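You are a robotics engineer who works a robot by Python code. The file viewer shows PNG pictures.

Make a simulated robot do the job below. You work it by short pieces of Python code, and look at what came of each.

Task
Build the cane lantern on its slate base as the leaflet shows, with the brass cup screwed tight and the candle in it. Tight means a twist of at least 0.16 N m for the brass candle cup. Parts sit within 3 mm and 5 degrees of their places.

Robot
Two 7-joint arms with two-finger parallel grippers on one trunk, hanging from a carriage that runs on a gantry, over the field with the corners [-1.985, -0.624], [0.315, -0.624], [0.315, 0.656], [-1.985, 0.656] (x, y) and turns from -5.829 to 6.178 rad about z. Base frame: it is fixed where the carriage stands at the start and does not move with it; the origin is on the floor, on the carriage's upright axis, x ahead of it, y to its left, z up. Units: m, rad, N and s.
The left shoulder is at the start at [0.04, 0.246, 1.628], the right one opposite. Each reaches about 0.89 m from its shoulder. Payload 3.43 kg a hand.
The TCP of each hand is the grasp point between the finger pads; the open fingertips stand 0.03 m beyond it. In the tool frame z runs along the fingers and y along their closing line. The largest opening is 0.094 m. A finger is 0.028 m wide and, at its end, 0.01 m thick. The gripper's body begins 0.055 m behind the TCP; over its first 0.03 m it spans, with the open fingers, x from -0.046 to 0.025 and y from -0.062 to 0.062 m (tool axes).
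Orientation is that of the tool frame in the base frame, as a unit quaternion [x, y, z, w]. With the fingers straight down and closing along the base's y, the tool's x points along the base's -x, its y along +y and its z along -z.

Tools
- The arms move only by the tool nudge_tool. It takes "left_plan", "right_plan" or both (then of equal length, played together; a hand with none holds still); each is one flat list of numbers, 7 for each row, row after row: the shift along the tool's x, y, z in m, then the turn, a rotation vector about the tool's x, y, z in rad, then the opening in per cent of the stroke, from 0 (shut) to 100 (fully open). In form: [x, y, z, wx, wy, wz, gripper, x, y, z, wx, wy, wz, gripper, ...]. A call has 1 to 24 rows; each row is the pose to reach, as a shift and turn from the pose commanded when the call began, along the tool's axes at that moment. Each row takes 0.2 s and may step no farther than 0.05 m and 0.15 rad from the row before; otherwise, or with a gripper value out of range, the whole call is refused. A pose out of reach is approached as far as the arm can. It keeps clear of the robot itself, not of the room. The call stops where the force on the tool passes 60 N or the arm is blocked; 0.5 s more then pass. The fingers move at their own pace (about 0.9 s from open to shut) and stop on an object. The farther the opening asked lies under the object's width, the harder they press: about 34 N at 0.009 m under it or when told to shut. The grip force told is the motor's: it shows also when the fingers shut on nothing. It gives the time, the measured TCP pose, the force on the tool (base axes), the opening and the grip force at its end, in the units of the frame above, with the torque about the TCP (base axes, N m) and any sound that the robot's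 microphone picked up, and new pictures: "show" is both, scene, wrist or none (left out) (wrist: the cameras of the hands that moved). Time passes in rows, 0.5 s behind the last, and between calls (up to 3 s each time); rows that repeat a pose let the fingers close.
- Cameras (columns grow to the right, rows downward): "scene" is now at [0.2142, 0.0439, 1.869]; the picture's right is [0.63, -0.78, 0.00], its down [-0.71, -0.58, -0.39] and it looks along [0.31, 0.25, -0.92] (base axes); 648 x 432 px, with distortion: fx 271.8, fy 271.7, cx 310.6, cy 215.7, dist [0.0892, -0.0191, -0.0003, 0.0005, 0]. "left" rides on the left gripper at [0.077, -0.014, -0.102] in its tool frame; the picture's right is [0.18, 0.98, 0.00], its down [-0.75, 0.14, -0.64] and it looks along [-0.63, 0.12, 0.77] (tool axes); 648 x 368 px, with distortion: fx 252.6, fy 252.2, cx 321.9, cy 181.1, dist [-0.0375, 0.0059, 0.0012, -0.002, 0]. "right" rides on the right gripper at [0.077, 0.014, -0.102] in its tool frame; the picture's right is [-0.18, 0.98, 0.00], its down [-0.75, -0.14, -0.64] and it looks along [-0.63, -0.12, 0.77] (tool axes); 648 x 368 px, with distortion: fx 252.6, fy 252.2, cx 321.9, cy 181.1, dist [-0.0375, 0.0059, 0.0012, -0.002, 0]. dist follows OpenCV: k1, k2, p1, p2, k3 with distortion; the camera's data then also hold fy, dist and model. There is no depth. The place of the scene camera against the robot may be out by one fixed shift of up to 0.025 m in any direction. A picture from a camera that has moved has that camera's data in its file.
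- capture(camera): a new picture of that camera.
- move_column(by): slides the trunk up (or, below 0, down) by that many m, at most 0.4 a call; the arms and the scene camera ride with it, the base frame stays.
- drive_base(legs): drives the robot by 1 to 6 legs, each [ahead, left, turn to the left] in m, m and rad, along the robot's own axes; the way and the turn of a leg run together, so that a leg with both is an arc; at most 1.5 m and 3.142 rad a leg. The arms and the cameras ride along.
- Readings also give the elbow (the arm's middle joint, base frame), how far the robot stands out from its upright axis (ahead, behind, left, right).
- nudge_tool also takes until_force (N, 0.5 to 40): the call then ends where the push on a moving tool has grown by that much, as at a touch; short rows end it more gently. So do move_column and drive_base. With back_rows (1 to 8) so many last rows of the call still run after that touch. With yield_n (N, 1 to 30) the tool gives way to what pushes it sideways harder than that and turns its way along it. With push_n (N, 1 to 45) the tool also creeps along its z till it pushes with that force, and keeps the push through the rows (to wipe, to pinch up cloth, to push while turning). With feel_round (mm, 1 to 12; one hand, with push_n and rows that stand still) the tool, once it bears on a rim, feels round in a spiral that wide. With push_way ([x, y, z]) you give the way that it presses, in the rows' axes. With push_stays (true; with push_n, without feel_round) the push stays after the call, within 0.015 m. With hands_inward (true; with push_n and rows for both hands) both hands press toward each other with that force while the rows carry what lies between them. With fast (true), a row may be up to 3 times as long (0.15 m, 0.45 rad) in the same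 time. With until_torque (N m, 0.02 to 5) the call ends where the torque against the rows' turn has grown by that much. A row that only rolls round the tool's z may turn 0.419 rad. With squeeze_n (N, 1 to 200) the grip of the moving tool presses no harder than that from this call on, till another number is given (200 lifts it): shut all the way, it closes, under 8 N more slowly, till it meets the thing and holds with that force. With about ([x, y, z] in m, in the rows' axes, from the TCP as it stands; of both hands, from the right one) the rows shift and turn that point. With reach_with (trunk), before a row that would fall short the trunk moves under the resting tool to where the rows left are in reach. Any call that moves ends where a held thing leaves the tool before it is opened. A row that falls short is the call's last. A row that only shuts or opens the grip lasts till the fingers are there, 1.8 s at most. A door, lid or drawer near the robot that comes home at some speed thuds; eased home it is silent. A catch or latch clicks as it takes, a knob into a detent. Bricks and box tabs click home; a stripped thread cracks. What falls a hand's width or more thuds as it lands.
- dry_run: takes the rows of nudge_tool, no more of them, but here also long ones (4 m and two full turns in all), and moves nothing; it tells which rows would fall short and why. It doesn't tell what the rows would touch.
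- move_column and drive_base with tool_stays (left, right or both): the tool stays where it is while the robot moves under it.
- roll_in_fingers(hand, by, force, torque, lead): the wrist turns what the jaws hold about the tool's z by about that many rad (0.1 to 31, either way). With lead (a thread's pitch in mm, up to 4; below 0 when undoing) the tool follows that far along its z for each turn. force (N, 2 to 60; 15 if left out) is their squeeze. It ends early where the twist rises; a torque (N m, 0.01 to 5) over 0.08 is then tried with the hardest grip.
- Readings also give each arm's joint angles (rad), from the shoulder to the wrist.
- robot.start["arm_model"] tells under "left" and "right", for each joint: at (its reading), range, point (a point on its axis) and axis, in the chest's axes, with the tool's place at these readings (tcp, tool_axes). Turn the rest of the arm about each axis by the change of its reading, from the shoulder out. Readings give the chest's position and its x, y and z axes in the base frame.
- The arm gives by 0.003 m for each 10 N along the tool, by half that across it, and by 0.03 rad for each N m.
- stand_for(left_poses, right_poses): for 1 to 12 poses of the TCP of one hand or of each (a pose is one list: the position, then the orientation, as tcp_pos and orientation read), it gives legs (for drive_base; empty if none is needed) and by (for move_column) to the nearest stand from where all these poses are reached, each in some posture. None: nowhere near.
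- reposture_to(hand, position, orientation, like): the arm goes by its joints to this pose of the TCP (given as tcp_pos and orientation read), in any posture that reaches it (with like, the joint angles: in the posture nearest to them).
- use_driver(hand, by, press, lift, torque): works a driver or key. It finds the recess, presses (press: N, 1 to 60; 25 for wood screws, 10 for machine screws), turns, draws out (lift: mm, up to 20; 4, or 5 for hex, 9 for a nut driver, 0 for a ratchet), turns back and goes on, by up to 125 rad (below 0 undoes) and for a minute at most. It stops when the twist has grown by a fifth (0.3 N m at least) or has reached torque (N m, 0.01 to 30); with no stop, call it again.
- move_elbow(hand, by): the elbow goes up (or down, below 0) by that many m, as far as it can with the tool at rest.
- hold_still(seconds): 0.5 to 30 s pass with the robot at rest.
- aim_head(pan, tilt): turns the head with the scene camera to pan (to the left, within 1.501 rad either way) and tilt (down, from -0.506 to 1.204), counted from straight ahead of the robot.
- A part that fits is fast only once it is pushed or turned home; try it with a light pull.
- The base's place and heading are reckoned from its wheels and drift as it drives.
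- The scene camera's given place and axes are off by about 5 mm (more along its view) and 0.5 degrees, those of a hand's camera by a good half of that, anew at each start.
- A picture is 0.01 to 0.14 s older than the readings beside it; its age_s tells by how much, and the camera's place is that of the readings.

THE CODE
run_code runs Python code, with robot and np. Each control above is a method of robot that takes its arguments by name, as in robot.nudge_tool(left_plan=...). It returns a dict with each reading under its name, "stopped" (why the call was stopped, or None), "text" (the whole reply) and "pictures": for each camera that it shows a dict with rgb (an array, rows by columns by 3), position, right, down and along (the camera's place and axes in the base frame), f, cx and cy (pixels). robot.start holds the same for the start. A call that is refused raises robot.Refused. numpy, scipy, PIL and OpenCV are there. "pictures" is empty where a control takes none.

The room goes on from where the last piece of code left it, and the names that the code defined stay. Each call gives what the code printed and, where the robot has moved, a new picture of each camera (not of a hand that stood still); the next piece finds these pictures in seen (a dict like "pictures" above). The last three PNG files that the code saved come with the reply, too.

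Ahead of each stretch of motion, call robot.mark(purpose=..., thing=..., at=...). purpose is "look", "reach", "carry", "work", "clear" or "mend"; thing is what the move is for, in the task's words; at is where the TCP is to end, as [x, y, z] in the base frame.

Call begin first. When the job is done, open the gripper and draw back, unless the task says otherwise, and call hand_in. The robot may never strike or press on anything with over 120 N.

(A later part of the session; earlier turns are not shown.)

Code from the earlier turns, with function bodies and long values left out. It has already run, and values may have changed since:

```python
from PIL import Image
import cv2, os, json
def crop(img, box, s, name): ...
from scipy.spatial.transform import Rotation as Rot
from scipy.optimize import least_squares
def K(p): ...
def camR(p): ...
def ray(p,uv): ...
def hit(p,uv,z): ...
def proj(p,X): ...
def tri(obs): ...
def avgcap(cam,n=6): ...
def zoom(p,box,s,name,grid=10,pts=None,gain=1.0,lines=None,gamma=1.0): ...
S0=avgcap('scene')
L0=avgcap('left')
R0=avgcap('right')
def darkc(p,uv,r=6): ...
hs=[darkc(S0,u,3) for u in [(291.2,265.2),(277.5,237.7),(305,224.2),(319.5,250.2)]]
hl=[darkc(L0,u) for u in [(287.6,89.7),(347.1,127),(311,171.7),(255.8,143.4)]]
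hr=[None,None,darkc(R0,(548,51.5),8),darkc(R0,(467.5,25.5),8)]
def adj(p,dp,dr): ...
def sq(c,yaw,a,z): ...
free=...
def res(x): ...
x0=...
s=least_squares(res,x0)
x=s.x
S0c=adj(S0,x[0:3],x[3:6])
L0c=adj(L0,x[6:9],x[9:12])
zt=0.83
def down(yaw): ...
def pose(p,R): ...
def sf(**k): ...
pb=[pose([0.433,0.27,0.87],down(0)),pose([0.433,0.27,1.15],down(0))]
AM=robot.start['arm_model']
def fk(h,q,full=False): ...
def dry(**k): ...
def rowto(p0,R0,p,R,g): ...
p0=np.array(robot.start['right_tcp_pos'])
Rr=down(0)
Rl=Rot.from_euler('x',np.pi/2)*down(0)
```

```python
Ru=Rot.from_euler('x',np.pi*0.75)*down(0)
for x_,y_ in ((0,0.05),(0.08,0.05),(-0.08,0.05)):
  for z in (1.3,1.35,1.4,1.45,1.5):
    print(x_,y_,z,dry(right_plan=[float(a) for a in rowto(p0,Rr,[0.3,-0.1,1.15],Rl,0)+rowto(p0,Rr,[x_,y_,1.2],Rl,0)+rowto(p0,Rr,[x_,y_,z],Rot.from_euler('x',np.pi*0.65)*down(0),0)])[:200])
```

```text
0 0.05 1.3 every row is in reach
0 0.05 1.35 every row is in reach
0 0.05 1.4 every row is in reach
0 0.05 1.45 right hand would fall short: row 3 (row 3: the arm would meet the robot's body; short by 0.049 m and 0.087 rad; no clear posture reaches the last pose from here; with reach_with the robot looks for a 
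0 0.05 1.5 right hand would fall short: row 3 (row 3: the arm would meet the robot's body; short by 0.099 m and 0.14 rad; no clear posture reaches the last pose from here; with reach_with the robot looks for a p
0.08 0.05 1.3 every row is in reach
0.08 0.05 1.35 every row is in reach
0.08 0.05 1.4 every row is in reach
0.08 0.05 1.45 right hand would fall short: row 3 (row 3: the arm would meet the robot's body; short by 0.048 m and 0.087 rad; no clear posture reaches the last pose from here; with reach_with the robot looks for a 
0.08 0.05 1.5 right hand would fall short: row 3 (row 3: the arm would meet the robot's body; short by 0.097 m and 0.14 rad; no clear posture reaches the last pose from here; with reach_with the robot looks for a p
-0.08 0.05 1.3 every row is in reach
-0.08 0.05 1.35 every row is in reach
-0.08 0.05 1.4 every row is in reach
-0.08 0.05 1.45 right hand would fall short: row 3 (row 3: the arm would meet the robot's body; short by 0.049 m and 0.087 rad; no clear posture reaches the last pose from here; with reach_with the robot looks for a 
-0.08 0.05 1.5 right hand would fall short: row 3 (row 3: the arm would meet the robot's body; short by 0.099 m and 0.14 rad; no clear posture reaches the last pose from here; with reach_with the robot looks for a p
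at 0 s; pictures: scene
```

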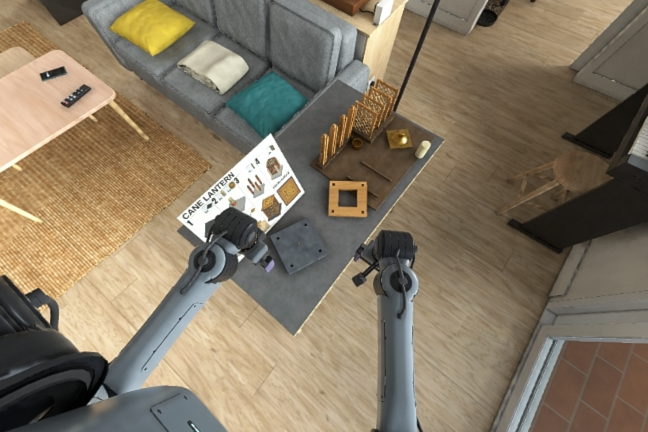

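```python
def ik(h,P,Rm,q0,n=150,pref=None):
    q=np.array(q0,float); rg=np.array(AM[h]['range']); mid=rg.mean(1); half=(rg[:,1]-rg[:,0])/2
    for it in range(n):
        p,RR,pts,axs=fk(h,q,True)
        e=np.r_[P-p,0.3*Rot.from_matrix(Rm@RR.T).as_rotvec()]
        J=np.vstack([np.cross(axs,p-pts).T,0.3*axs.T])
        Jp=J.T@np.linalg.inv(J@J.T+1e-4*np.eye(6))
        g=-0.15*((q-mid)/half)**5 if it<n-20 else np.zeros(7)
        dq=Jp@e+(np.eye(7)-Jp@J)@g
        dq*=min(1,0.3/max(1e-9,np.abs(dq).max())); q=np.clip(q+dq,rg[:,0]+.02,rg[:,1]-.02)
    return q,np.linalg.norm(e),np.min(np.minimum(q-rg[:,0],rg[:,1]-q))
def ikw(h,st,p,R,q0=None):
    Rb=Rot.from_euler('z',st[2]); 
    return ik(h,Rb.inv().apply(np.array(p)-[st[0],st[1],st[3]]),(Rb.inv()*R).as_matrix(),q0 if q0 is not None else AM[h]['at'],80)
D=np.deg2rad
tests={'cup':([.97,.37,.86],45),'candle':([1.1,.12,.9],20),'cap':([1.11,.235,.88],40),'post4':([.975,.433,1.0],0),'pan2':([1.083,.39,.99],90),'pan3':([1.137,.39,.99],90),'pan4':([1.19,.39,.99],90),'frame':([.65,.2,.855],50),
 'stud':([.433,.27,.88],90),'near':([.466,.19,1.0],67),'near2':([.353,.236,1.0],157),'panN':([.41,.213,1.19],157),'panE':([.49,.245,1.19],67),'panW':([.377,.294,1.19],67)}
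for st in [(.315,-.05,D(90),1.35),(.315,-.05,D(90),1.42),(.315,0.0,D(90),1.38),(.315,-.1,D(90),1.35)]:
    print(st)
    for n,(p,y) in tests.items():
        q,e,m=ikw('right',st,p,down(D(y))); print('  ',n,np.round(q,2),'err %.3f marg %.2f'%(e,m))
```

```text
(0.315, -0.05, np.float64(1.5707963267948966), 1.35)
   cup [ 0.37  0.38  0.76  1.07 -0.06 -1.6   0.01] err 0.000 marg 0.41
   candle [ 0.13  0.5   1.24  1.19  0.27 -1.71 -0.32] err 0.000 marg 0.29
   cap [ 0.33  0.62  1.04  0.85  0.02 -1.55 -0.29] err 0.000 marg 0.46
   post4 [ 0.58  0.49  0.54  1.11  0.2  -1.85  0.67] err 0.000 marg 0.15
   pan2 [ 0.72  0.75  0.69  0.65 -0.37 -1.64 -0.59] err 0.000 marg 0.37
   pan3 [ 1.07  0.93  0.42  0.09 -0.01 -1.37 -0.95] err 0.033 marg 0.05
   pan4 [ 0.96  1.01  0.55  0.1  -0.01 -1.36 -0.98] err 0.100 marg 0.07
   frame [-0.49  0.01  0.13  2.16  0.59 -1.7   0.  ] err 0.000 marg 0.31
   stud [-0.2   0.14 -0.48  2.05  0.15 -1.82  0.36] err 0.000 marg 0.19
   near [-0.28  0.31 -0.53  2.49  0.21 -1.99  0.82] err 0.044 marg 0.02
   near2 [-0.02  0.08 -0.74  2.25  0.08 -1.99 -0.49] err 0.072 marg 0.02
   panN [ 0.64 -0.22 -0.54  2.49  0.14 -1.99 -0.58] err 0.432 marg 0.02
   panE [ 0.66 -0.05 -0.27  2.49  0.11 -1.99  0.67] err 0.432 marg 0.02
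   panW [ 0.67 -0.21 -0.52  2.45  0.17 -1.99  0.93] err 0.404 marg 0.02
(0.315, -0.05, np.float64(1.5707963267948966), 1.42)
   cup [ 0.4   0.43  0.73  0.79 -0.12 -1.37  0.08] err 0.000 marg 0.64
   candle [ 0.15  0.5   1.28  0.99  0.18 -1.51 -0.27] err 0.000 marg 0.50
   cap [ 0.39  0.72  1.    0.47 -0.04 -1.27 -0.24] err 0.000 marg 0.43
   post4 [ 0.57  0.46  0.55  0.95  0.29 -1.67  0.58] err 0.000 marg 0.33
   pan2 [ 0.79  0.76  0.58  0.36 -0.06 -1.39 -0.86] err 0.000 marg 0.32
   pan3 [ 0.92  0.92  0.53  0.05 -0.01 -1.25 -0.95] err 0.063 marg 0.02
   pan4 [ 0.82  1.    0.65  0.05 -0.01 -1.25 -0.98] err 0.132 marg 0.02
   frame [-0.45 -0.18  0.34  1.97  0.1  -1.49  0.22] err 0.000 marg 0.22
   stud [-0.23  0.1  -0.42  1.87  0.01 -1.62  0.42] err 0.000 marg 0.39
   near [-0.36  0.36 -0.56  2.38  0.3  -1.9   0.77] err 0.000 marg 0.11
   near2 [-0.11  0.12 -0.71  2.12  0.04 -1.96 -0.48] err 0.000 marg 0.04
   panN [ 0.19 -0.04 -0.63  2.49  0.08 -1.99 -0.58] err 0.251 marg 0.02
   panE [ 0.18  0.06 -0.33  2.49  0.12 -1.99  0.67] err 0.247 marg 0.02
   panW [ 0.34 -0.11 -0.57  2.32  0.11 -1.99  0.92] err 0.242 marg 0.02
(0.315, 0.0, np.float64(1.5707963267948966), 1.38)
   cup [ 0.26  0.32  0.86  1.16 -0.07 -1.57 -0.04] err 0.000 marg 0.44
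   candle [ 0.08  0.48  1.34  1.16  0.3  -1.65 -0.44] err 0.000 marg 0.36
   cap [ 0.24  0.58  1.16  0.88  0.01 -1.51 -0.37] err 0.000 marg 0.50
   post4 [ 0.42  0.44  0.65  1.26  0.2  -1.86  0.61] err 0.000 marg 0.14
   pan2 [ 0.53  0.66  0.86  0.86 -0.33 -1.68 -0.7 ] err 0.000 marg 0.32
   pan3 [ 0.91  0.91  0.55  0.19 -0.   -1.37 -1.02] err 0.000 marg 0.15
   pan4 [ 0.66  0.93  0.8   0.37  0.01 -1.46 -1.06] err 0.077 marg 0.34
   frame [-0.58 -0.16  0.21  2.15  0.67 -1.55 -0.24] err 0.000 marg 0.24
   stud [-0.33  0.21 -0.52  2.09  0.11 -1.7   0.45] err 0.000 marg 0.31
   near [-0.38  0.53 -0.7   2.49  0.33 -1.95  0.94] err 0.034 marg 0.02
   near2 [-0.14  0.18 -0.82  2.3   0.04 -1.99 -0.36] err 0.032 marg 0.02
   panN [ 0.27 -0.12 -0.72  2.49  0.08 -1.99 -0.46] err 0.311 marg 0.02
   panE [ 0.26  0.03 -0.37  2.49  0.11 -1.99  0.73] err 0.298 marg 0.02
   panW [ 0.5  -0.15 -0.64  2.49  0.18 -1.99  1.01] err 0.358 marg 0.02
(0.315, -0.1, np.float64(1.5707963267948966), 1.35)
   cup [ 0.52  0.45  0.65  0.84 -0.08 -1.51  0.1 ] err 0.000 marg 0.50
   candle [ 0.2   0.53  1.15  1.12  0.22 -1.69 -0.21] err 0.000 marg 0.32
   cap [ 0.46  0.69  0.91  0.65 -0.02 -1.46 -0.19] err 0.000 marg 0.54
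   post4 [ 0.77  0.52  0.42  0.83  0.27 -1.74  0.65] err 0.000 marg 0.27
   pan2 [ 1.16  0.83  0.3   0.05 -0.   -1.35 -0.86] err 0.010 marg 0.02
   pan3 [ 1.08  0.92  0.4   0.08 -0.01 -1.36 -0.89] err 0.074 marg 0.04
   pan4 [ 0.99  1.    0.51  0.07 -0.02 -1.35 -0.92] err 0.143 marg 0.04
   frame [-0.35  0.02  0.15  2.06  0.44 -1.73  0.13] err 0.000 marg 0.27
   stud [-0.08  0.08 -0.43  1.92  0.15 -1.83  0.29] err 0.000 marg 0.18
   near [-0.17  0.18 -0.44  2.41  0.16 -1.99  0.73] err 0.068 marg 0.02
   near2 [ 0.07  0.01 -0.66  2.13  0.09 -1.99 -0.59] err 0.068 marg 0.02
   panN [ 0.67 -0.19 -0.47  2.49  0.14 -1.99 -0.67] err 0.428 marg 0.02
   panE [ 0.69 -0.04 -0.24  2.49  0.11 -1.99  0.62] err 0.428 marg 0.02
   panW [ 0.63 -0.21 -0.44  2.21  0.1  -1.99  0.85] err 0.313 marg 0.02
at 0 s; pictures: none, as the robot has not moved
```

```python
import time
t0=time.time()
tests={'cup':([.97,.37,.86],45),'candle':([1.1,.12,.9],20),'cap':([1.11,.235,.88],40),'post4':([.975,.433,1.02],0),'pan1':([1.03,.39,1.0],90),'pan3':([1.137,.39,1.0],90),'pan4':([1.19,.39,1.0],90),'frame':([.65,.2,.855],50),
 'stud':([.433,.27,.88],90),'near':([.466,.19,1.03],67),'near2':([.353,.236,1.03],157),'panN':([.41,.213,1.19],157),'panE':([.49,.245,1.19],67),'capP':([.433,.27,1.1],67)}
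zs=np.arange(1.28,1.64,0.05)
for st in [(.315,-.05,90),(.315,.05,90),(.315,.13,90)]:
    print(st, zs)
    for n,(p,y) in tests.items():
        out=[]
        for z in zs:
            q,e,m=ikw('right',(st[0],st[1],D(st[2]),z),p,down(D(y))); out.append('%5.2f'%m if e<1e-3 else '  -  ')
        print('  %-7s'%n,' '.join(out))
print(time.time()-t0)
```

```text
(0.315, -0.05, 90) [1.28 1.33 1.38 1.43 1.48 1.53 1.58 1.63]
  cup      0.22  0.35  0.50  0.68   -     -     -     -  
  candle   0.11  0.24  0.38  0.53  0.68   -     -     -  
  cap      0.26  0.40  0.56  0.30   -     -     -     -  
  post4     -    0.06  0.18  0.31  0.46  0.56   -     -  
  pan1     0.03  0.13  0.26  0.40  0.58  0.14   -     -  
  pan3      -     -     -     -     -     -     -     -  
  pan4      -     -     -     -     -     -     -     -  
  frame    0.11  0.25  0.32  0.22  0.35  0.48  0.55  0.57
  stud      -    0.13  0.28  0.42  0.51  0.54  0.55  0.52
  near      -     -     -    0.05  0.20  0.34  0.48  0.60
  near2     -     -     -     -    0.13  0.27  0.41  0.55
  panN      -     -     -     -     -     -     -    0.13
  panE      -     -     -     -     -     -     -    0.13
  capP      -     -     -     -     -    0.07  0.22  0.36
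(0.315, 0.05, 90) [1.28 1.33 1.38 1.43 1.48 1.53 1.58 1.63]
  cup      0.13  0.26  0.40  0.55  0.72  0.51   -     -  
  candle   0.09  0.21  0.35  0.50  0.66  0.41   -     -  
  cap      0.19  0.32  0.46  0.63  0.31   -     -     -  
  post4     -     -    0.04  0.16  0.29  0.43  0.59  0.62
  pan1      -     -    0.12  0.24  0.38  0.56  0.59   -  
  pan3     0.13  0.24  0.38  0.45   -     -     -     -  
  pan4     0.20   -     -     -     -     -     -     -  
  frame     -    0.15  0.08  0.25  0.44  0.49  0.57  0.60
  stud     0.05  0.21  0.34  0.48  0.62  0.69  0.68  0.63
  near      -     -     -     -    0.06  0.20  0.36  0.52
  near2     -     -     -     -    0.17  0.31  0.45  0.60
  panN      -     -     -     -     -     -     -    0.13
  panE      -     -     -     -     -     -     -    0.09
  capP      -     -     -     -     -    0.14  0.29  0.43
(0.315, 0.13, 90) [1.28 1.33 1.38 1.43 1.48 1.53 1.58 1.63]
  cup      0.09  0.22  0.36  0.50  0.65  0.74  0.35   -  
  candle   0.08  0.21  0.36  0.51  0.66  0.38   -     -  
  cap      0.16  0.29  0.43  0.59  0.54   -     -     -  
  post4     -     -     -    0.09  0.22  0.36  0.51  0.67
  pan1      -     -    0.06  0.18  0.31  0.47  0.66  0.58
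  pan3     0.03  0.14  0.25  0.40  0.58   -     -     -  
  pan4     0.20  0.32  0.45   -     -     -     -     -  
  frame     -    0.02   -    0.18  0.23  0.30  0.40  0.52
  stud      -    0.10  0.24  0.39  0.55  0.73  0.81  0.73
  near      -     -     -     -     -    0.15  0.31  0.48
  near2     -     -     -    0.05  0.20  0.34  0.49  0.63
  panN      -     -     -     -     -     -     -    0.06
  panE      -     -     -     -     -     -     -     -  
  capP      -     -     -     -     -    0.04  0.18  0.33
21.80771541595459
at 0 s; pictures: none, as the robot has not moved
```

```python
c=np.array([.4334,.2696]); yb=-0.4044
e1=np.array([np.cos(yb),np.sin(yb)]); e2=np.array([-np.sin(yb),np.cos(yb)])
tests={'E':(np.r_[c+.061*e1,1.17],67),'W':(np.r_[c-.061*e1,1.17],67),'S':(np.r_[c-.061*e2,1.17],157),'N':(np.r_[c+.061*e2,1.17],157)}
for hd in (80,90,100):
  for ys in (.12,.15,.18):
    y0=ys-(0.04*np.sin(D(hd))-0.2462*np.cos(D(hd)))
    out=[]
    for n,(p,y) in tests.items():
        q,e,m=ikw('right',(.315,y0,D(hd),1.6275),p,down(D(y))); out.append(n+(' %5.2f'%m if e<1e-3 else '  -  '))
    for z in (1.3,1.35):
        q,e,m=ikw('right',(.315,y0,D(hd),z),[1.19,.39,1.01],down(D(90))); out.append('p4@%.2f'%z+(' %5.2f'%m if e<1e-3 else '  -  '))
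    print(hd,ys,round(y0,3),out)
```

```text
80 0.12 0.123 ['E  0.09', 'W  0.19', 'S  0.15', 'N  0.22', 'p4@1.30  0.33', 'p4@1.35  0.36']
80 0.15 0.153 ['E  0.06', 'W  0.21', 'S  0.13', 'N  0.19', 'p4@1.30  0.25', 'p4@1.35  0.39']
80 0.18 0.183 ['E  0.03', 'W  0.22', 'S  0.11', 'N  0.15', 'p4@1.30  0.20', 'p4@1.35  0.33']
90 0.12 0.08 ['E  0.09', 'W  0.19', 'S  0.14', 'N  0.22', 'p4@1.30  0.34', 'p4@1.35  0.30']
90 0.15 0.11 ['E  0.06', 'W  0.21', 'S  0.12', 'N  0.19', 'p4@1.30  0.26', 'p4@1.35  0.39']
90 0.18 0.14 ['E  0.03', 'W  0.22', 'S  0.11', 'N  0.14', 'p4@1.30  0.21', 'p4@1.35  0.33']
100 0.12 0.038 ['E  0.09', 'W  0.20', 'S  0.13', 'N  0.22', 'p4@1.30  0.27', 'p4@1.35  -  ']
100 0.15 0.068 ['E  0.05', 'W  0.22', 'S  0.10', 'N  0.18', 'p4@1.30  0.31', 'p4@1.35  0.34']
100 0.18 0.098 ['E  0.03', 'W  0.20', 'S  0.09', 'N  0.13', 'p4@1.30  0.25', 'p4@1.35  0.38']
at 0 s; pictures: none, as the robot has not moved
```

```python
o=S0c['position']
for uv,xx in (((270,132.5),0.632),((176,217.7),0.212)):
    d=ray(S0c,uv); 
    # point on ray at 0.28..0.30 m from the bottom edge (y=.405,z=.826)
    ts=np.linspace(0.5,1.3,801); Pp=o+ts[:,None]*d; L=np.hypot(Pp[:,1]-.405,Pp[:,2]-.826)
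    for Lk in (.28,.297): print(Lk,Pp[np.argmin(np.abs(L-Lk)+(Pp[:,2]<.9))])
th=np.pi/2+0.002
V=np.array([[np.sin(th),-(1-np.cos(th))],[1-np.cos(th),np.sin(th)]])/th
dd=Rot.from_euler('z',0.002).apply([0.313+0.0007,0.085-0.0014,0])[:2]
leg=np.linalg.solve(V,dd); print(leg)
```

```text
0.28 [0.7242 0.6677 0.9229]
0.297 [0.6419 0.5651 1.0762]
0.28 [0.2134 0.5992 1.0276]
0.297 [0.2137 0.568  1.0741]
[ 0.3123 -0.1805]
at 0 s; pictures: none, as the robot has not moved
```

```python
pts=[]
for s_,l_ in [((214.3,200.5),(538,188)),((231.2,184.6),(495,231)),((209,205.5),(552.5,171)),((222.7,192.5),(515,210.5)),((233.5,203.5),(474,183)),((304.6,191.6),(344.6,210.6)),((286,205.5),(362.3,184.5))]:
    X,e=tri([(S0c,s_),(L0c,l_)]); print(X,e); pts.append(X)
pts=np.array(pts); cm=pts.mean(0); n=np.linalg.svd(pts-cm)[2][-1]; print(n)
def hitp(p,uv,cm,n):
    d=ray(p,uv);o=np.array(p['position']); return o+d*((cm-o)@n)/(d@n)
for uv in ((270,132.5),(176,217.7),(304.6,191.6)): print(hitp(S0c,uv,cm,n))
print(hitp(L0c,(419,13.5),cm,n))
```

```text
[0.331  0.5361 1.0511] [array([-0.1,  0. ]), array([-0.4,  0.1])]
[0.4092 0.537  1.0492] [array([0.1, 0. ]), array([ 0.2, -0. ])]
[0.3079 0.5371 1.0491] [array([-0.1,  0. ]), array([-0.3,  0.1])]
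[0.3699 0.5376 1.0489] [array([0., 0.]), array([ 0.1, -0. ])]
[0.3717 0.5062 1.0017] [array([0., 0.]), array([ 0.1, -0. ])]
[0.6363 0.4053 0.824 ] [array([0.1, 0.1]), array([0.3, 0.1])]
[0.5291 0.4166 0.8447] [array([0.1, 0.1]), array([0.3, 0.1])]
[ 0.0135 -0.8568  0.5155]
[0.6386 0.5609 1.0825]
[0.2137 0.5581 1.089 ]
[0.6361 0.4057 0.8247]
[0.212  0.4076 0.8388]
at 0 s; pictures: none, as the robot has not moved
```

```python
from scipy.spatial.transform import Slerp
ST={'r':robot.start}; LOG=[]
CMD={h:[np.array(robot.start[h+'_tcp_pos']),Rot.from_quat(robot.start[h+'_orientation'])] for h in('left','right')}
def meas(h='right',r=None):
    r=r or ST['r']; return np.array(r[h+'_tcp_pos']),Rot.from_quat(r[h+'_orientation'])
def yawtilt(R):
    Q=R*Rot.from_quat([0,1,0,0]).inv(); M=Q.as_matrix(); return np.degrees(np.arctan2(M[1,0]-M[0,1],M[0,0]+M[1,1])),np.degrees(M[:2,2])
def rep(r,h='right',full=False):
    ST['r']=r; LOG.append({k:v for k,v in r.items() if k!='pictures'})
    p,R=meas(h,r); y,t=yawtilt(R)
    print('t',r['time'],'stop:',r['stopped'],'| p',p,'yaw %.2f'%y,'lean',np.round(t,2),'F',r[h+'_force'],'M',r[h+'_moment'],'open',r[h+'_opening'],r[h+'_gripper_force'],'chest',r['chest position'][2])
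    print('   q',r[h+'_joint angles'],'elb',r[h+'_elbow'],'meas-cmd',p-CMD[h][0],np.round(np.degrees((R*CMD[h][1].inv()).as_rotvec()),2))
    known=('time','left_','right_','trunk travel','robot x','stands out','chest ','head pan')
    for l in r['text'].split('\n'):
        if full or not l.startswith(known): print('   >',l)
def sync(h='right'): CMD[h]=list(meas(h))
def path(h,wps,v=0.04,w=0.12,nmin=3,blend=0.03,start=None,ease=True):
    """smooth world path through waypoints [(p,R,g)], returns list of (p,R,g) rows"""
    p0,R0=start or CMD[h]; g0=GR[h]
    P=[p0]+[np.array(a[0],float) for a in wps]; Rs=[R0]+[a[1] for a in wps]; G=[g0]+[a[2] for a in wps]
    seg=[max(np.linalg.norm(P[i+1]-P[i])/v,(Rs[i].inv()*Rs[i+1]).magnitude()/w,1e-3) for i in range(len(wps))]
    S=np.r_[0,np.cumsum(seg)]; T=S[-1]
    sl=Slerp(S,Rot.concatenate(Rs)); P=np.array(P)
    n=max(nmin,int(np.ceil(T+(2 if ease else 0))))
    if ease:
        wt=np.minimum(1,np.minimum(np.arange(n)+.7,np.arange(n)[::-1]+.5)/2.2)
    else: wt=np.ones(n)
    ss=np.cumsum(wt)/wt.sum()*T; out=[]
    for s in ss:
        s=min(s,T); b=min(blend/v,s,T-s); sm=np.clip(np.linspace(s-b,s+b,9),0,T)
        p=np.array([np.interp(sm,S,P[:,k]).mean() for k in range(3)])
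        out.append((p,sl(s),float(np.interp(s,S,G))))
    return out
GR={'left':100.,'right':100.}
def flat(h,rows):
    p0,R0=CMD[h]; return [float(a) for p,R,g in rows for a in rowto(p0,R0,p,R,g)]
def play(h,rows,check=True,**k):
    pl=flat(h,rows)
    if check:
        t=dry(**{h+'_plan':pl})
        if t!='every row is in reach': print('DRY:',t); raise RuntimeError('not reachable')
    r=robot.nudge_tool(**{h+'_plan':pl},**k); GR[h]=rows[-1][2]
    CMD[h]=[np.array(rows[-1][0],float),rows[-1][1]]
    rep(r,h)
    if r['stopped'] or 'push_n' in k or 'yield_n' in k: sync(h)
    return r
def go(wps,h='right',v=0.04,w=0.12,nmin=3,blend=0.03,hold=0,**k):
    rows=path(h,wps,v,w,nmin,blend); rows+= [rows[-1]]*hold
    return play(h,rows,**k)
def mark(pu,th,at): robot.mark(purpose=pu,thing=th,at=[float(a) for a in at])
mark('reach','brass candle cup',[0.443,0.22,1.09])
r=go([([0.135,-0.13,1.09],down(0),70)])
```

```text
t 2.6 stop: None | p [ 0.1343 -0.1309  1.0905] yaw 0.00 lean [-0.23 -0.23] F [-0.1, 1.3, 0.4] M [0.02, 0.0, 0.0] open 0.066 0.0 chest 1.6275
   q [-0.518, 0.557, -0.761, 2.185, 0.066, -1.438, 0.841] elb [-0.087, -0.4078, 1.3593] meas-cmd [-0.0007 -0.0009  0.0005] [ 0.23 -0.23  0.  ]
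   > right joints allow a turn about the tool's z of: [3.316, -5.061]
at 3 s; pictures: scene, right
```

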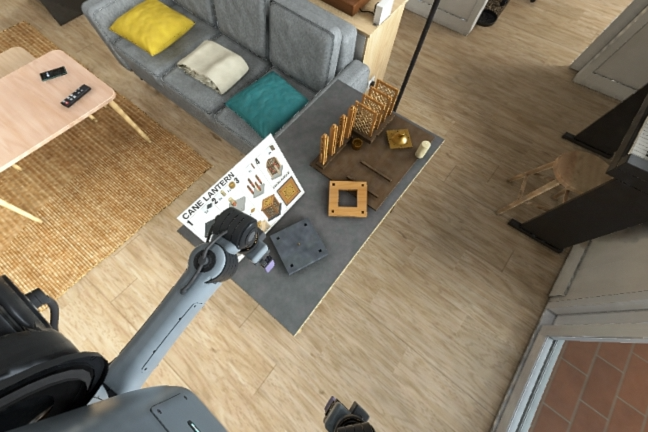

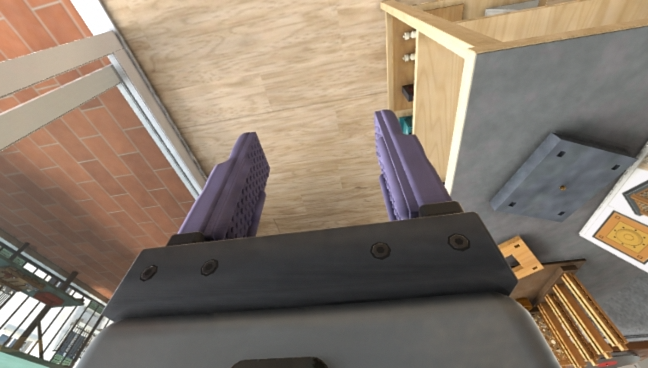

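```python
R1=avgcap('right'); R1['tcp']=meas()
mark('reach','brass candle cup',[0.443,0.22,1.09])
r=robot.drive_base(legs=[[float(leg[0]),float(leg[1]),float(th)]]); ST['r']=r; sync('right'); sync('left'); rep(r,full=True)
```

```text
t 6.8 stop: None | p [0.4463 0.215  1.091 ] yaw 89.11 lean [ 0.16 -0.  ] F [-1.2, 0.7, -0.1] M [0.01, -0.01, 0.02] open 0.066 0.1 chest 1.6282
   q [-0.52, 0.553, -0.757, 2.183, 0.066, -1.44, 0.84] elb [0.7187, -0.0125, 1.3572] meas-cmd [0. 0. 0.] [0. 0. 0.]
   > time: 6.8
   > left_tcp_pos: [0.0385, 0.3623, 1.1524]
   > left_orientation: [-0.702, 0.713, -0.001, 0.0]
   > left_force: [-0.5, -0.9, 0.4]
   > left_moment: [-0.01, 0.0, -0.02]
   > left_opening: 0.0939
   > left_gripper_force: 0.0
   > left_joint angles: [-0.464, -0.037, 0.098, 2.208, 0.07, -1.742, -0.173]
   > left_elbow: [0.0754, 0.0015, 1.3095]
   > right_tcp_pos: [0.4463, 0.215, 1.091]
   > right_orientation: [-0.702, 0.713, 0.001, -0.001]
   > right_force: [-1.2, 0.7, -0.1]
   > right_moment: [0.01, -0.01, 0.02]
   > right_opening: 0.066
   > right_gripper_force: 0.1
   > right_joint angles: [-0.52, 0.553, -0.757, 2.183, 0.066, -1.44, 0.84]
   > right_elbow: [0.7187, -0.0125, 1.3572]
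   > trunk travel left (down, up): [-0.781, 0.0]
   > robot x, y, heading: [0.3121, 0.0866, 1.555]
   > stands out: [0.321, 0.166, 0.342, 0.486]
   > chest position: [0.3151, 0.0823, 1.6282]
   > chest axes: [[0.0161, 0.9999, 0.0001], [-0.9999, 0.0161, 0.0002], [0.0002, -0.0001, 1.0]]
   > head pan, tilt: [0.681, 1.166]
   > cut short: leg 1
at 7 s; pictures: scene, right, left
```

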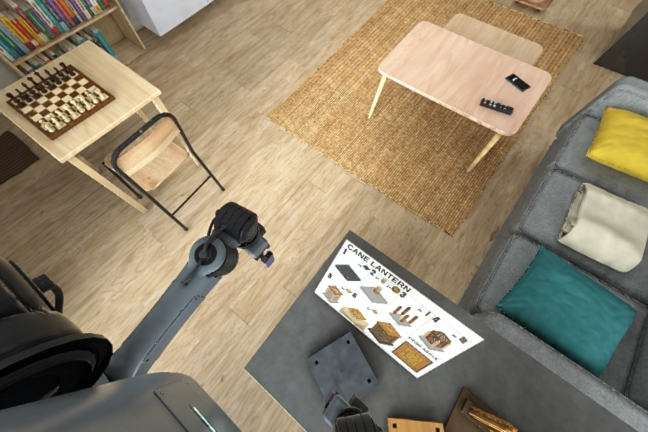

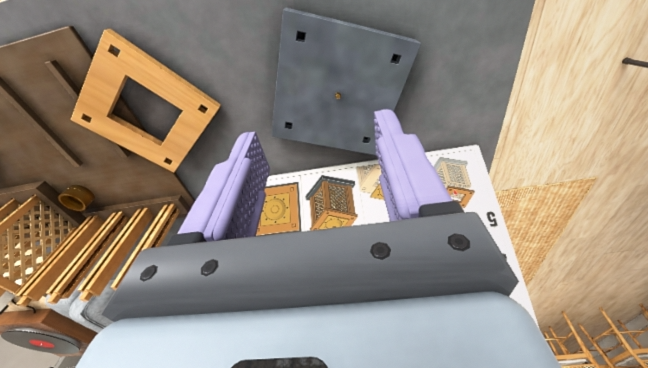

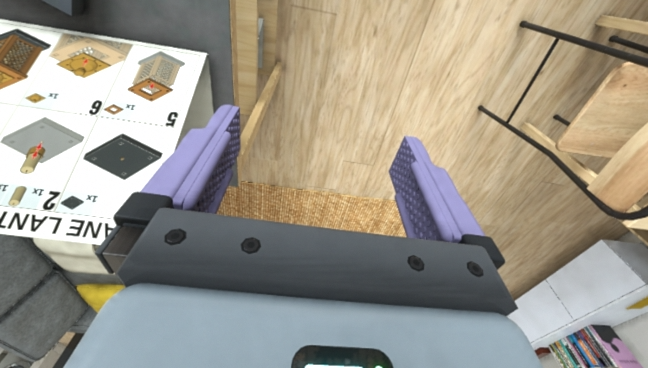

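```python
S2=avgcap('scene',8); R2=avgcap('right'); R2['tcp']=meas(); L2=avgcap('left',8)
def rectify(p,corners_uv,W=1500,H=1060):
    n=cv2.undistortPoints(np.array(corners_uv,float)[:,None,:],K(p),np.array(p['dist'],float))[:,0]
    Hm=cv2.getPerspectiveTransform(np.float32([[0,0],[W,0],[W,H],[0,H]]),np.float32(n))
    xx,yy=np.meshgrid(np.arange(W),np.arange(H)); q=np.stack([xx,yy,np.ones_like(xx)],-1).reshape(-1,3)@Hm.T
    uv=cv2.projectPoints((q/q[:,2:]).astype(float),np.zeros(3),np.zeros(3),K(p),np.array(p['dist'],float))[0].reshape(H,W,2).astype(np.float32)
    return cv2.remap(p['rgb'],uv[...,0],uv[...,1],cv2.INTER_CUBIC)
Image.fromarray(rectify(S2,[(347,238),(484,338),(417,378),(314,291)])).save('a.png')
zoom(L2,(0,10,220,250),6,'b.png',grid=0).rotate(180).save('b.png')
zoom(R2,(0,20,230,320),4.5,'c.png')
```

```text
at 7 s; pictures: a.png, b.png, c.png
```

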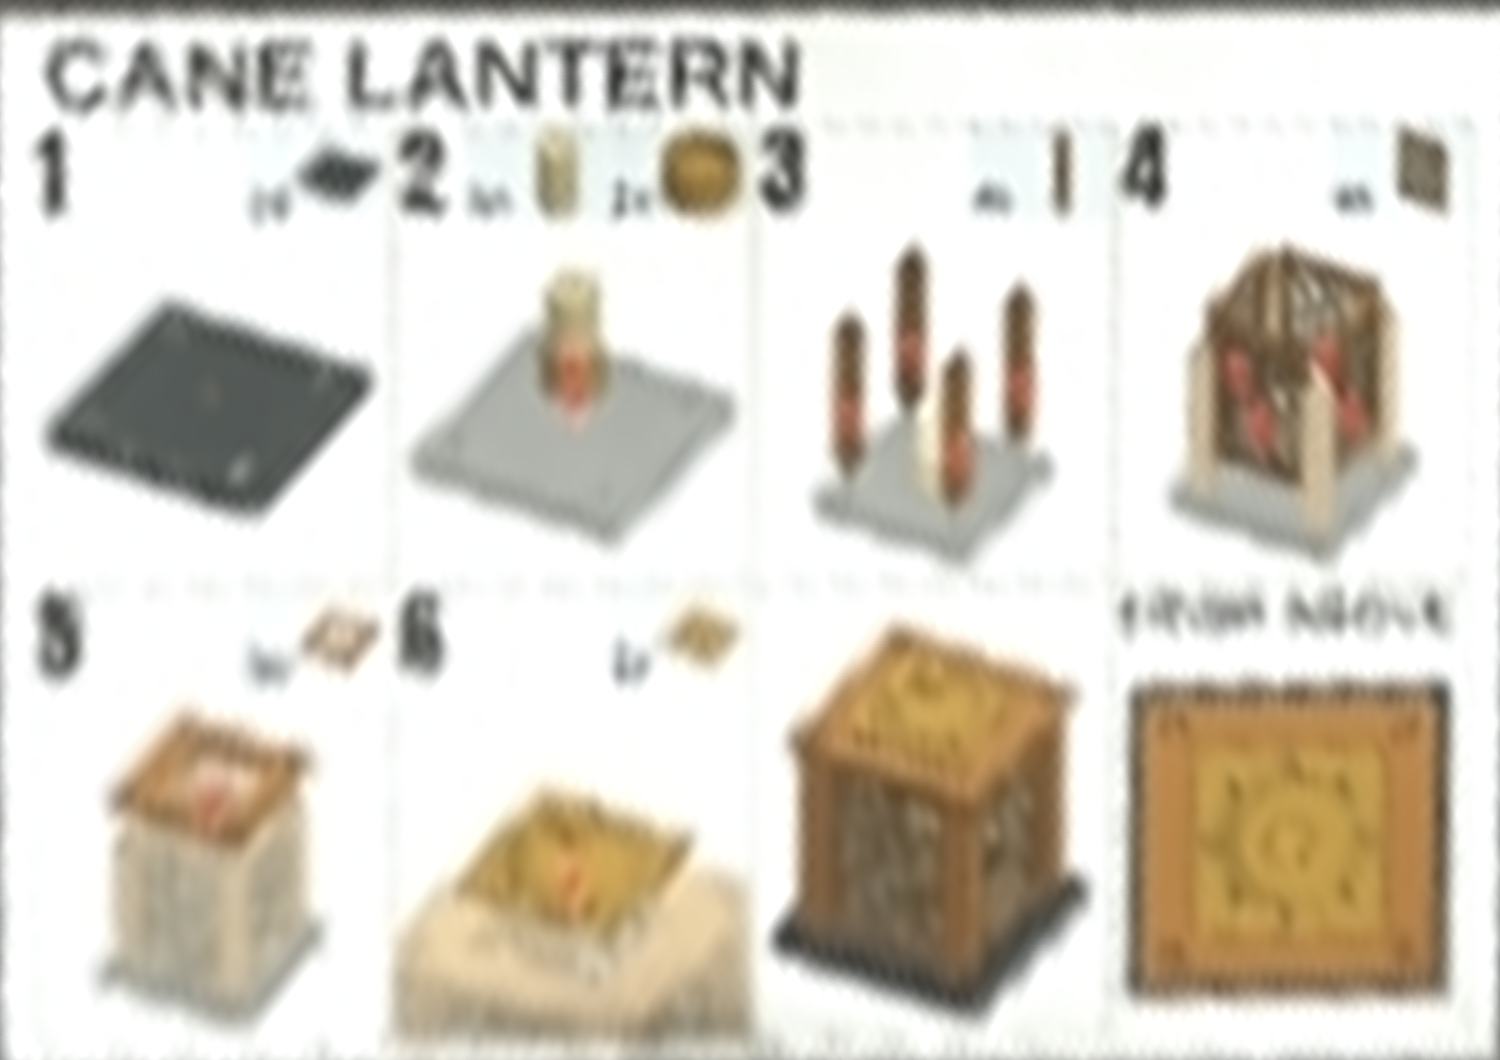

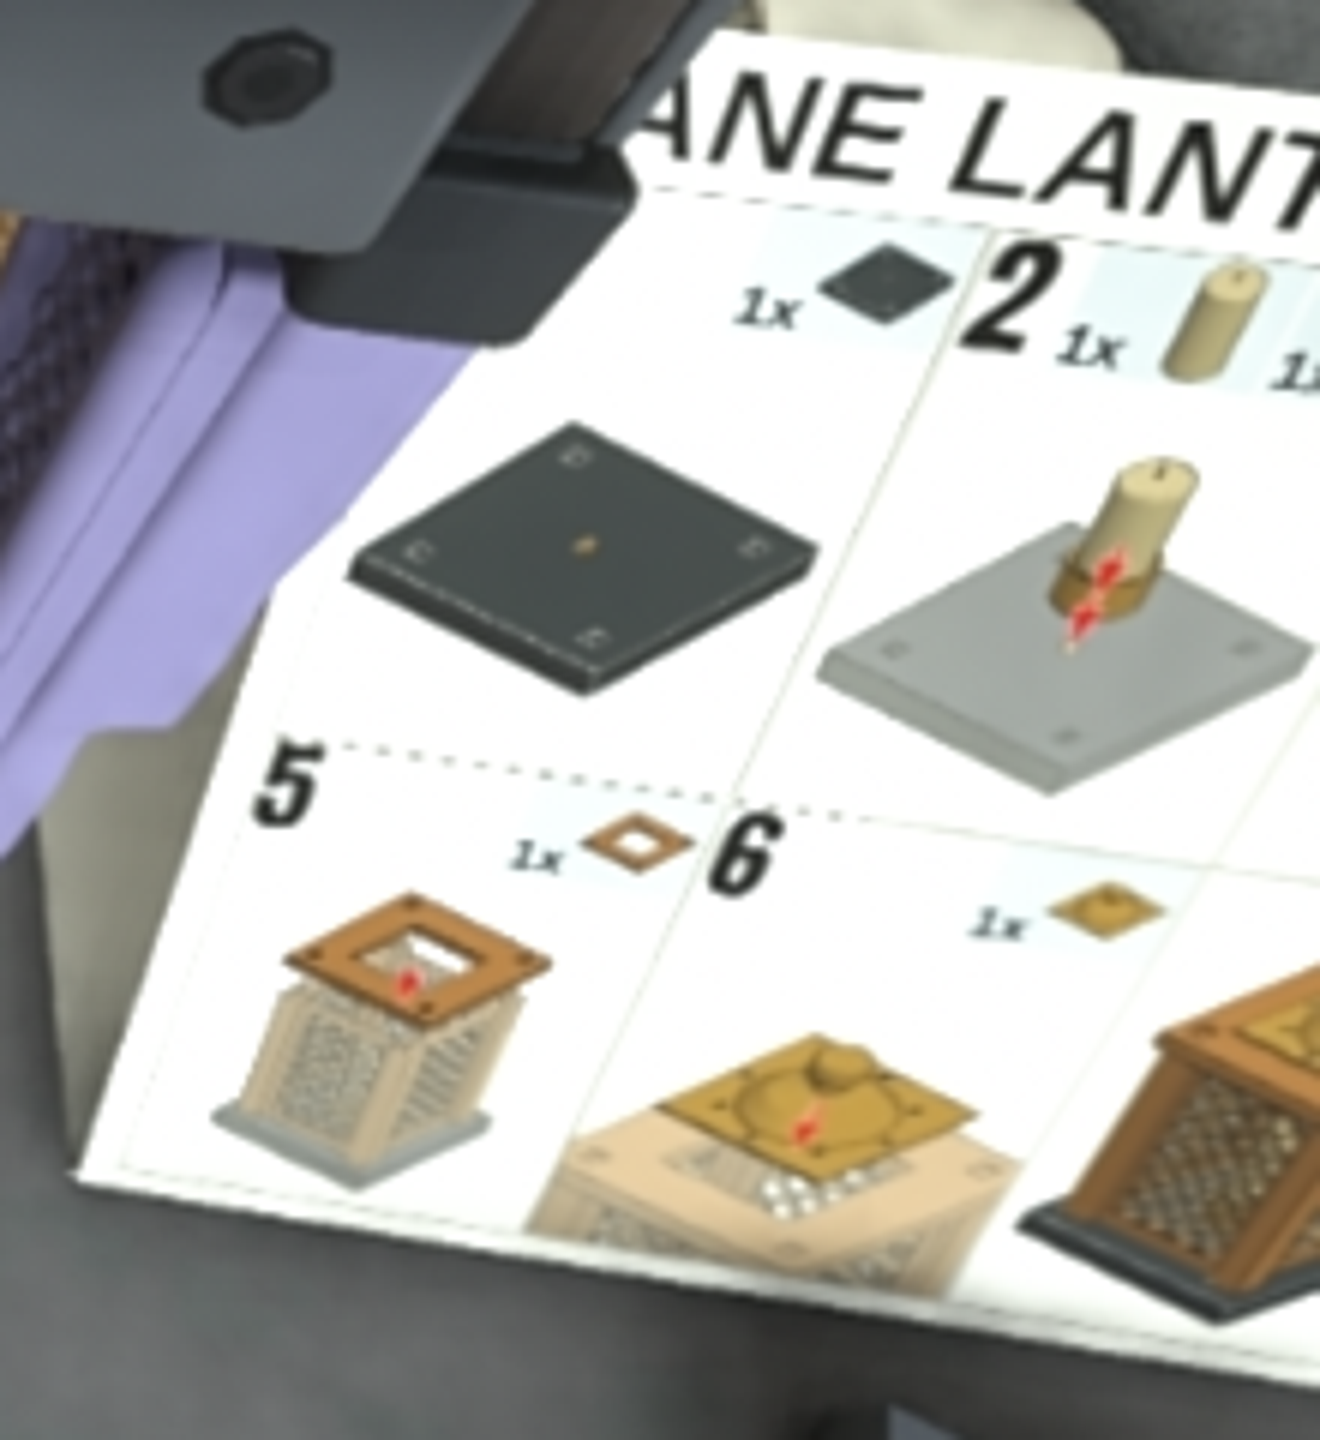

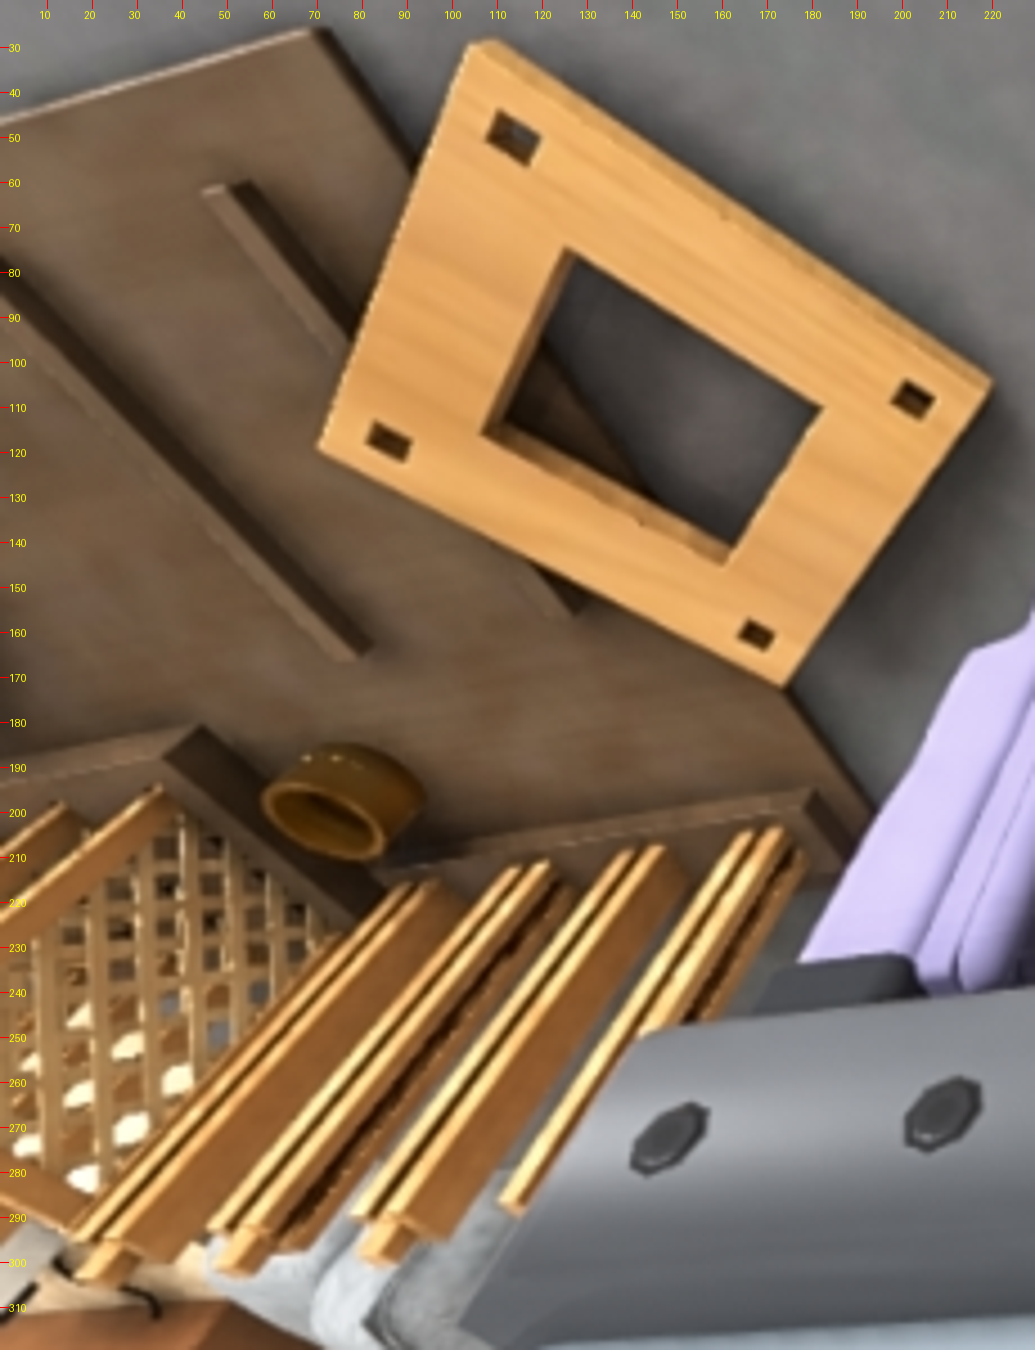

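```python
mark('look','brass candle cup',meas()[0])
r=robot.aim_head(pan=-1.15,tilt=1.1); rep(r)
S3=avgcap('scene',8); print({k:v for k,v in S3.items() if k!='rgb'})
Image.fromarray(S3['rgb']).resize((1296,864),Image.BICUBIC).save('a.png')
```

```text
t 9.0 stop: None | p [0.4468 0.2149 1.091 ] yaw 89.11 lean [ 0.16 -0.  ] F [0.0, -0.5, 0.5] M [0.0, -0.03, -0.01] open 0.066 0.1 chest 1.6282
   q [-0.52, 0.555, -0.757, 2.183, 0.066, -1.44, 0.84] elb [0.719, -0.0122, 1.356] meas-cmd [ 0.0005 -0.0001  0.    ] [0. 0. 0.]
{'position': array([0.3873, 0.2727, 1.8738]), 'right': array([ 0.3942, -0.919 ,  0.    ]), 'down': array([-0.8188, -0.3512, -0.4541]), 'along': array([ 0.4173,  0.179 , -0.891 ]), 'f': 271.8, 'cx': 310.6, 'cy': 215.7, 'fy': 271.7, 'dist': array([ 0.0892, -0.0191, -0.0003,  0.0005,  0.    ]), 'model': 'radial', 'age_s': 0.023}
at 9 s; pictures: scene, a.png
```

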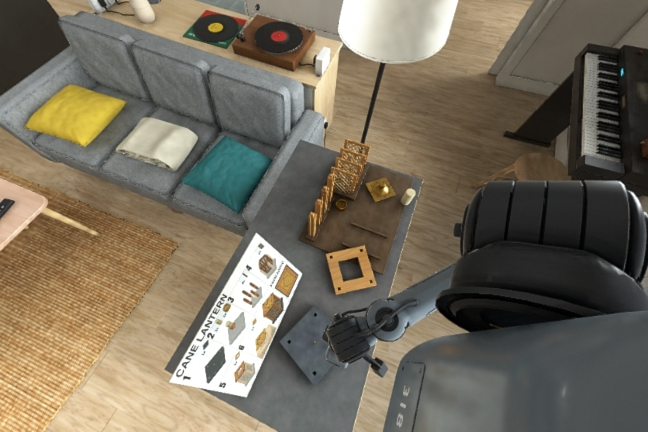

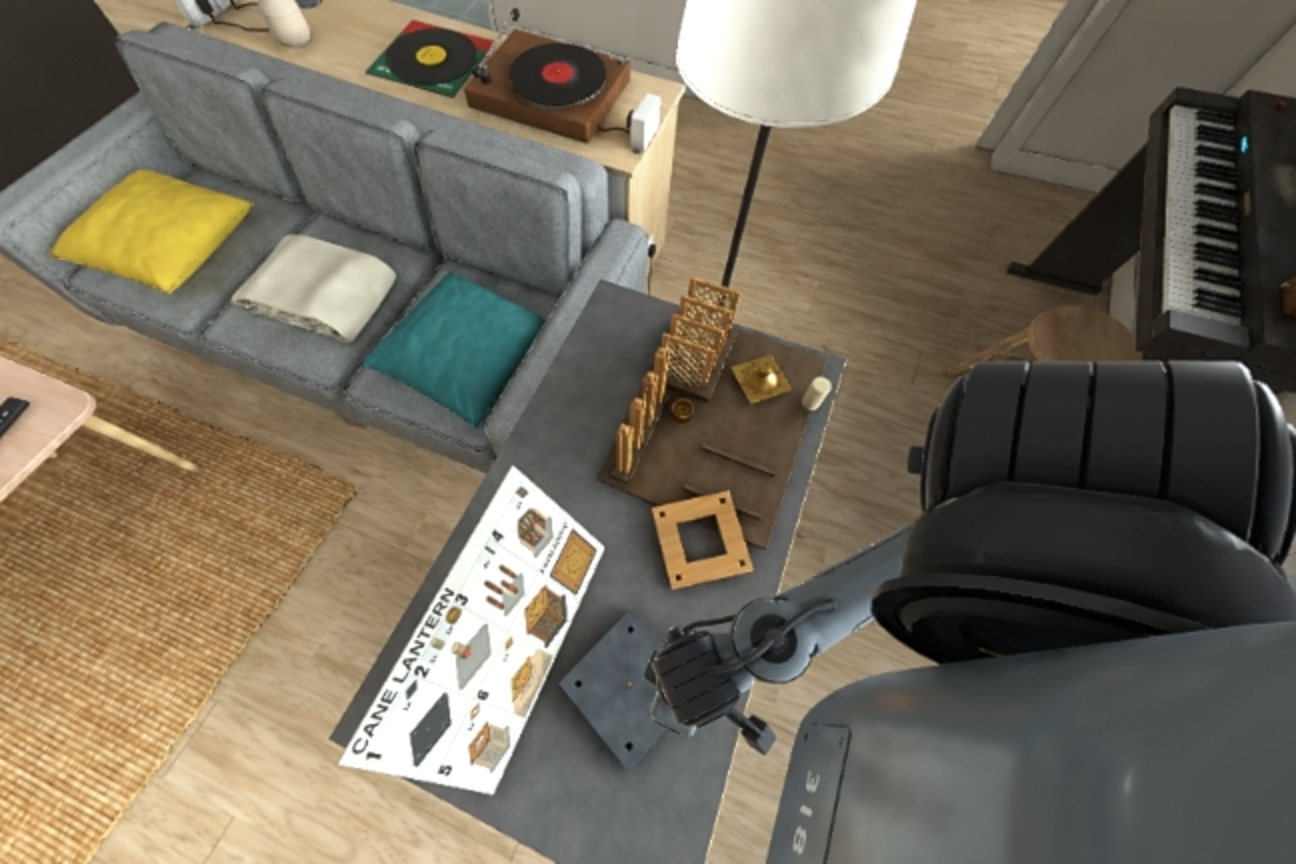

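```python
def column(by,h='right',**k):
    z0=ST['r']['chest position'][2]
    r=robot.move_column(by=float(by),**k); dz=r['chest position'][2]-z0
    for hh in CMD:
        if k.get('tool_stays') not in (hh,'both'): CMD[hh][0]=CMD[hh][0]+[0,0,dz]
    rep(r,h); return r
def shot(n=5):
    p=avgcap('right',n); p['tcp']=meas(); p['q']=ST['r']['right_joint angles']; p['open']=ST['r']['right_opening']; return p
mark('reach','brass candle cup',meas()[0]+[0,0,-0.125])
r=column(-0.125)
R3=shot(); S4=avgcap('scene',8)
print({k:v for k,v in R3.items() if k!='rgb'})
zoom(R3,(220,0,500,240),4.5,'a.png')
zoom(S4,(285,110,445,290),7,'b.png')
```

```text
t 11.1 stop: None | p [0.4456 0.2138 0.9649] yaw 89.11 lean [ 0.16 -0.  ] F [0.0, -0.2, 0.6] M [-0.05, 0.01, 0.0] open 0.066 0.0 chest 1.505
   q [-0.517, 0.557, -0.761, 2.178, 0.063, -1.436, 0.846] elb [0.7221, -0.0129, 1.233] meas-cmd [-0.0007 -0.0012 -0.0029] [0. 0. 0.]
{'position': array([0.4324, 0.1372, 1.0675]), 'right': array([-0.9801,  0.1983,  0.0018]), 'down': array([0.1528, 0.75  , 0.6435]), 'along': array([ 0.1262,  0.631 , -0.7654]), 'f': 252.6, 'cx': 321.9, 'cy': 181.1, 'fy': 252.2, 'dist': array([-0.0375,  0.0059,  0.0012, -0.002 ,  0.    ]), 'model': 'radial', 'age_s': 0.024, 'tcp': (array([0.4456, 0.2138, 0.9649]), Rotation.from_matrix(array([[-0.0155, -0.9999, -0.0028],
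                            [-0.9999,  0.0155,  0.    ],
                            [ 0.    ,  0.0028, -1.    ]]))), 'q': [-0.517, 0.557, -0.761, 2.178, 0.063, -1.436, 0.846], 'open': 0.066}
at 11 s; pictures: scene, right, left, a.png, b.png
```

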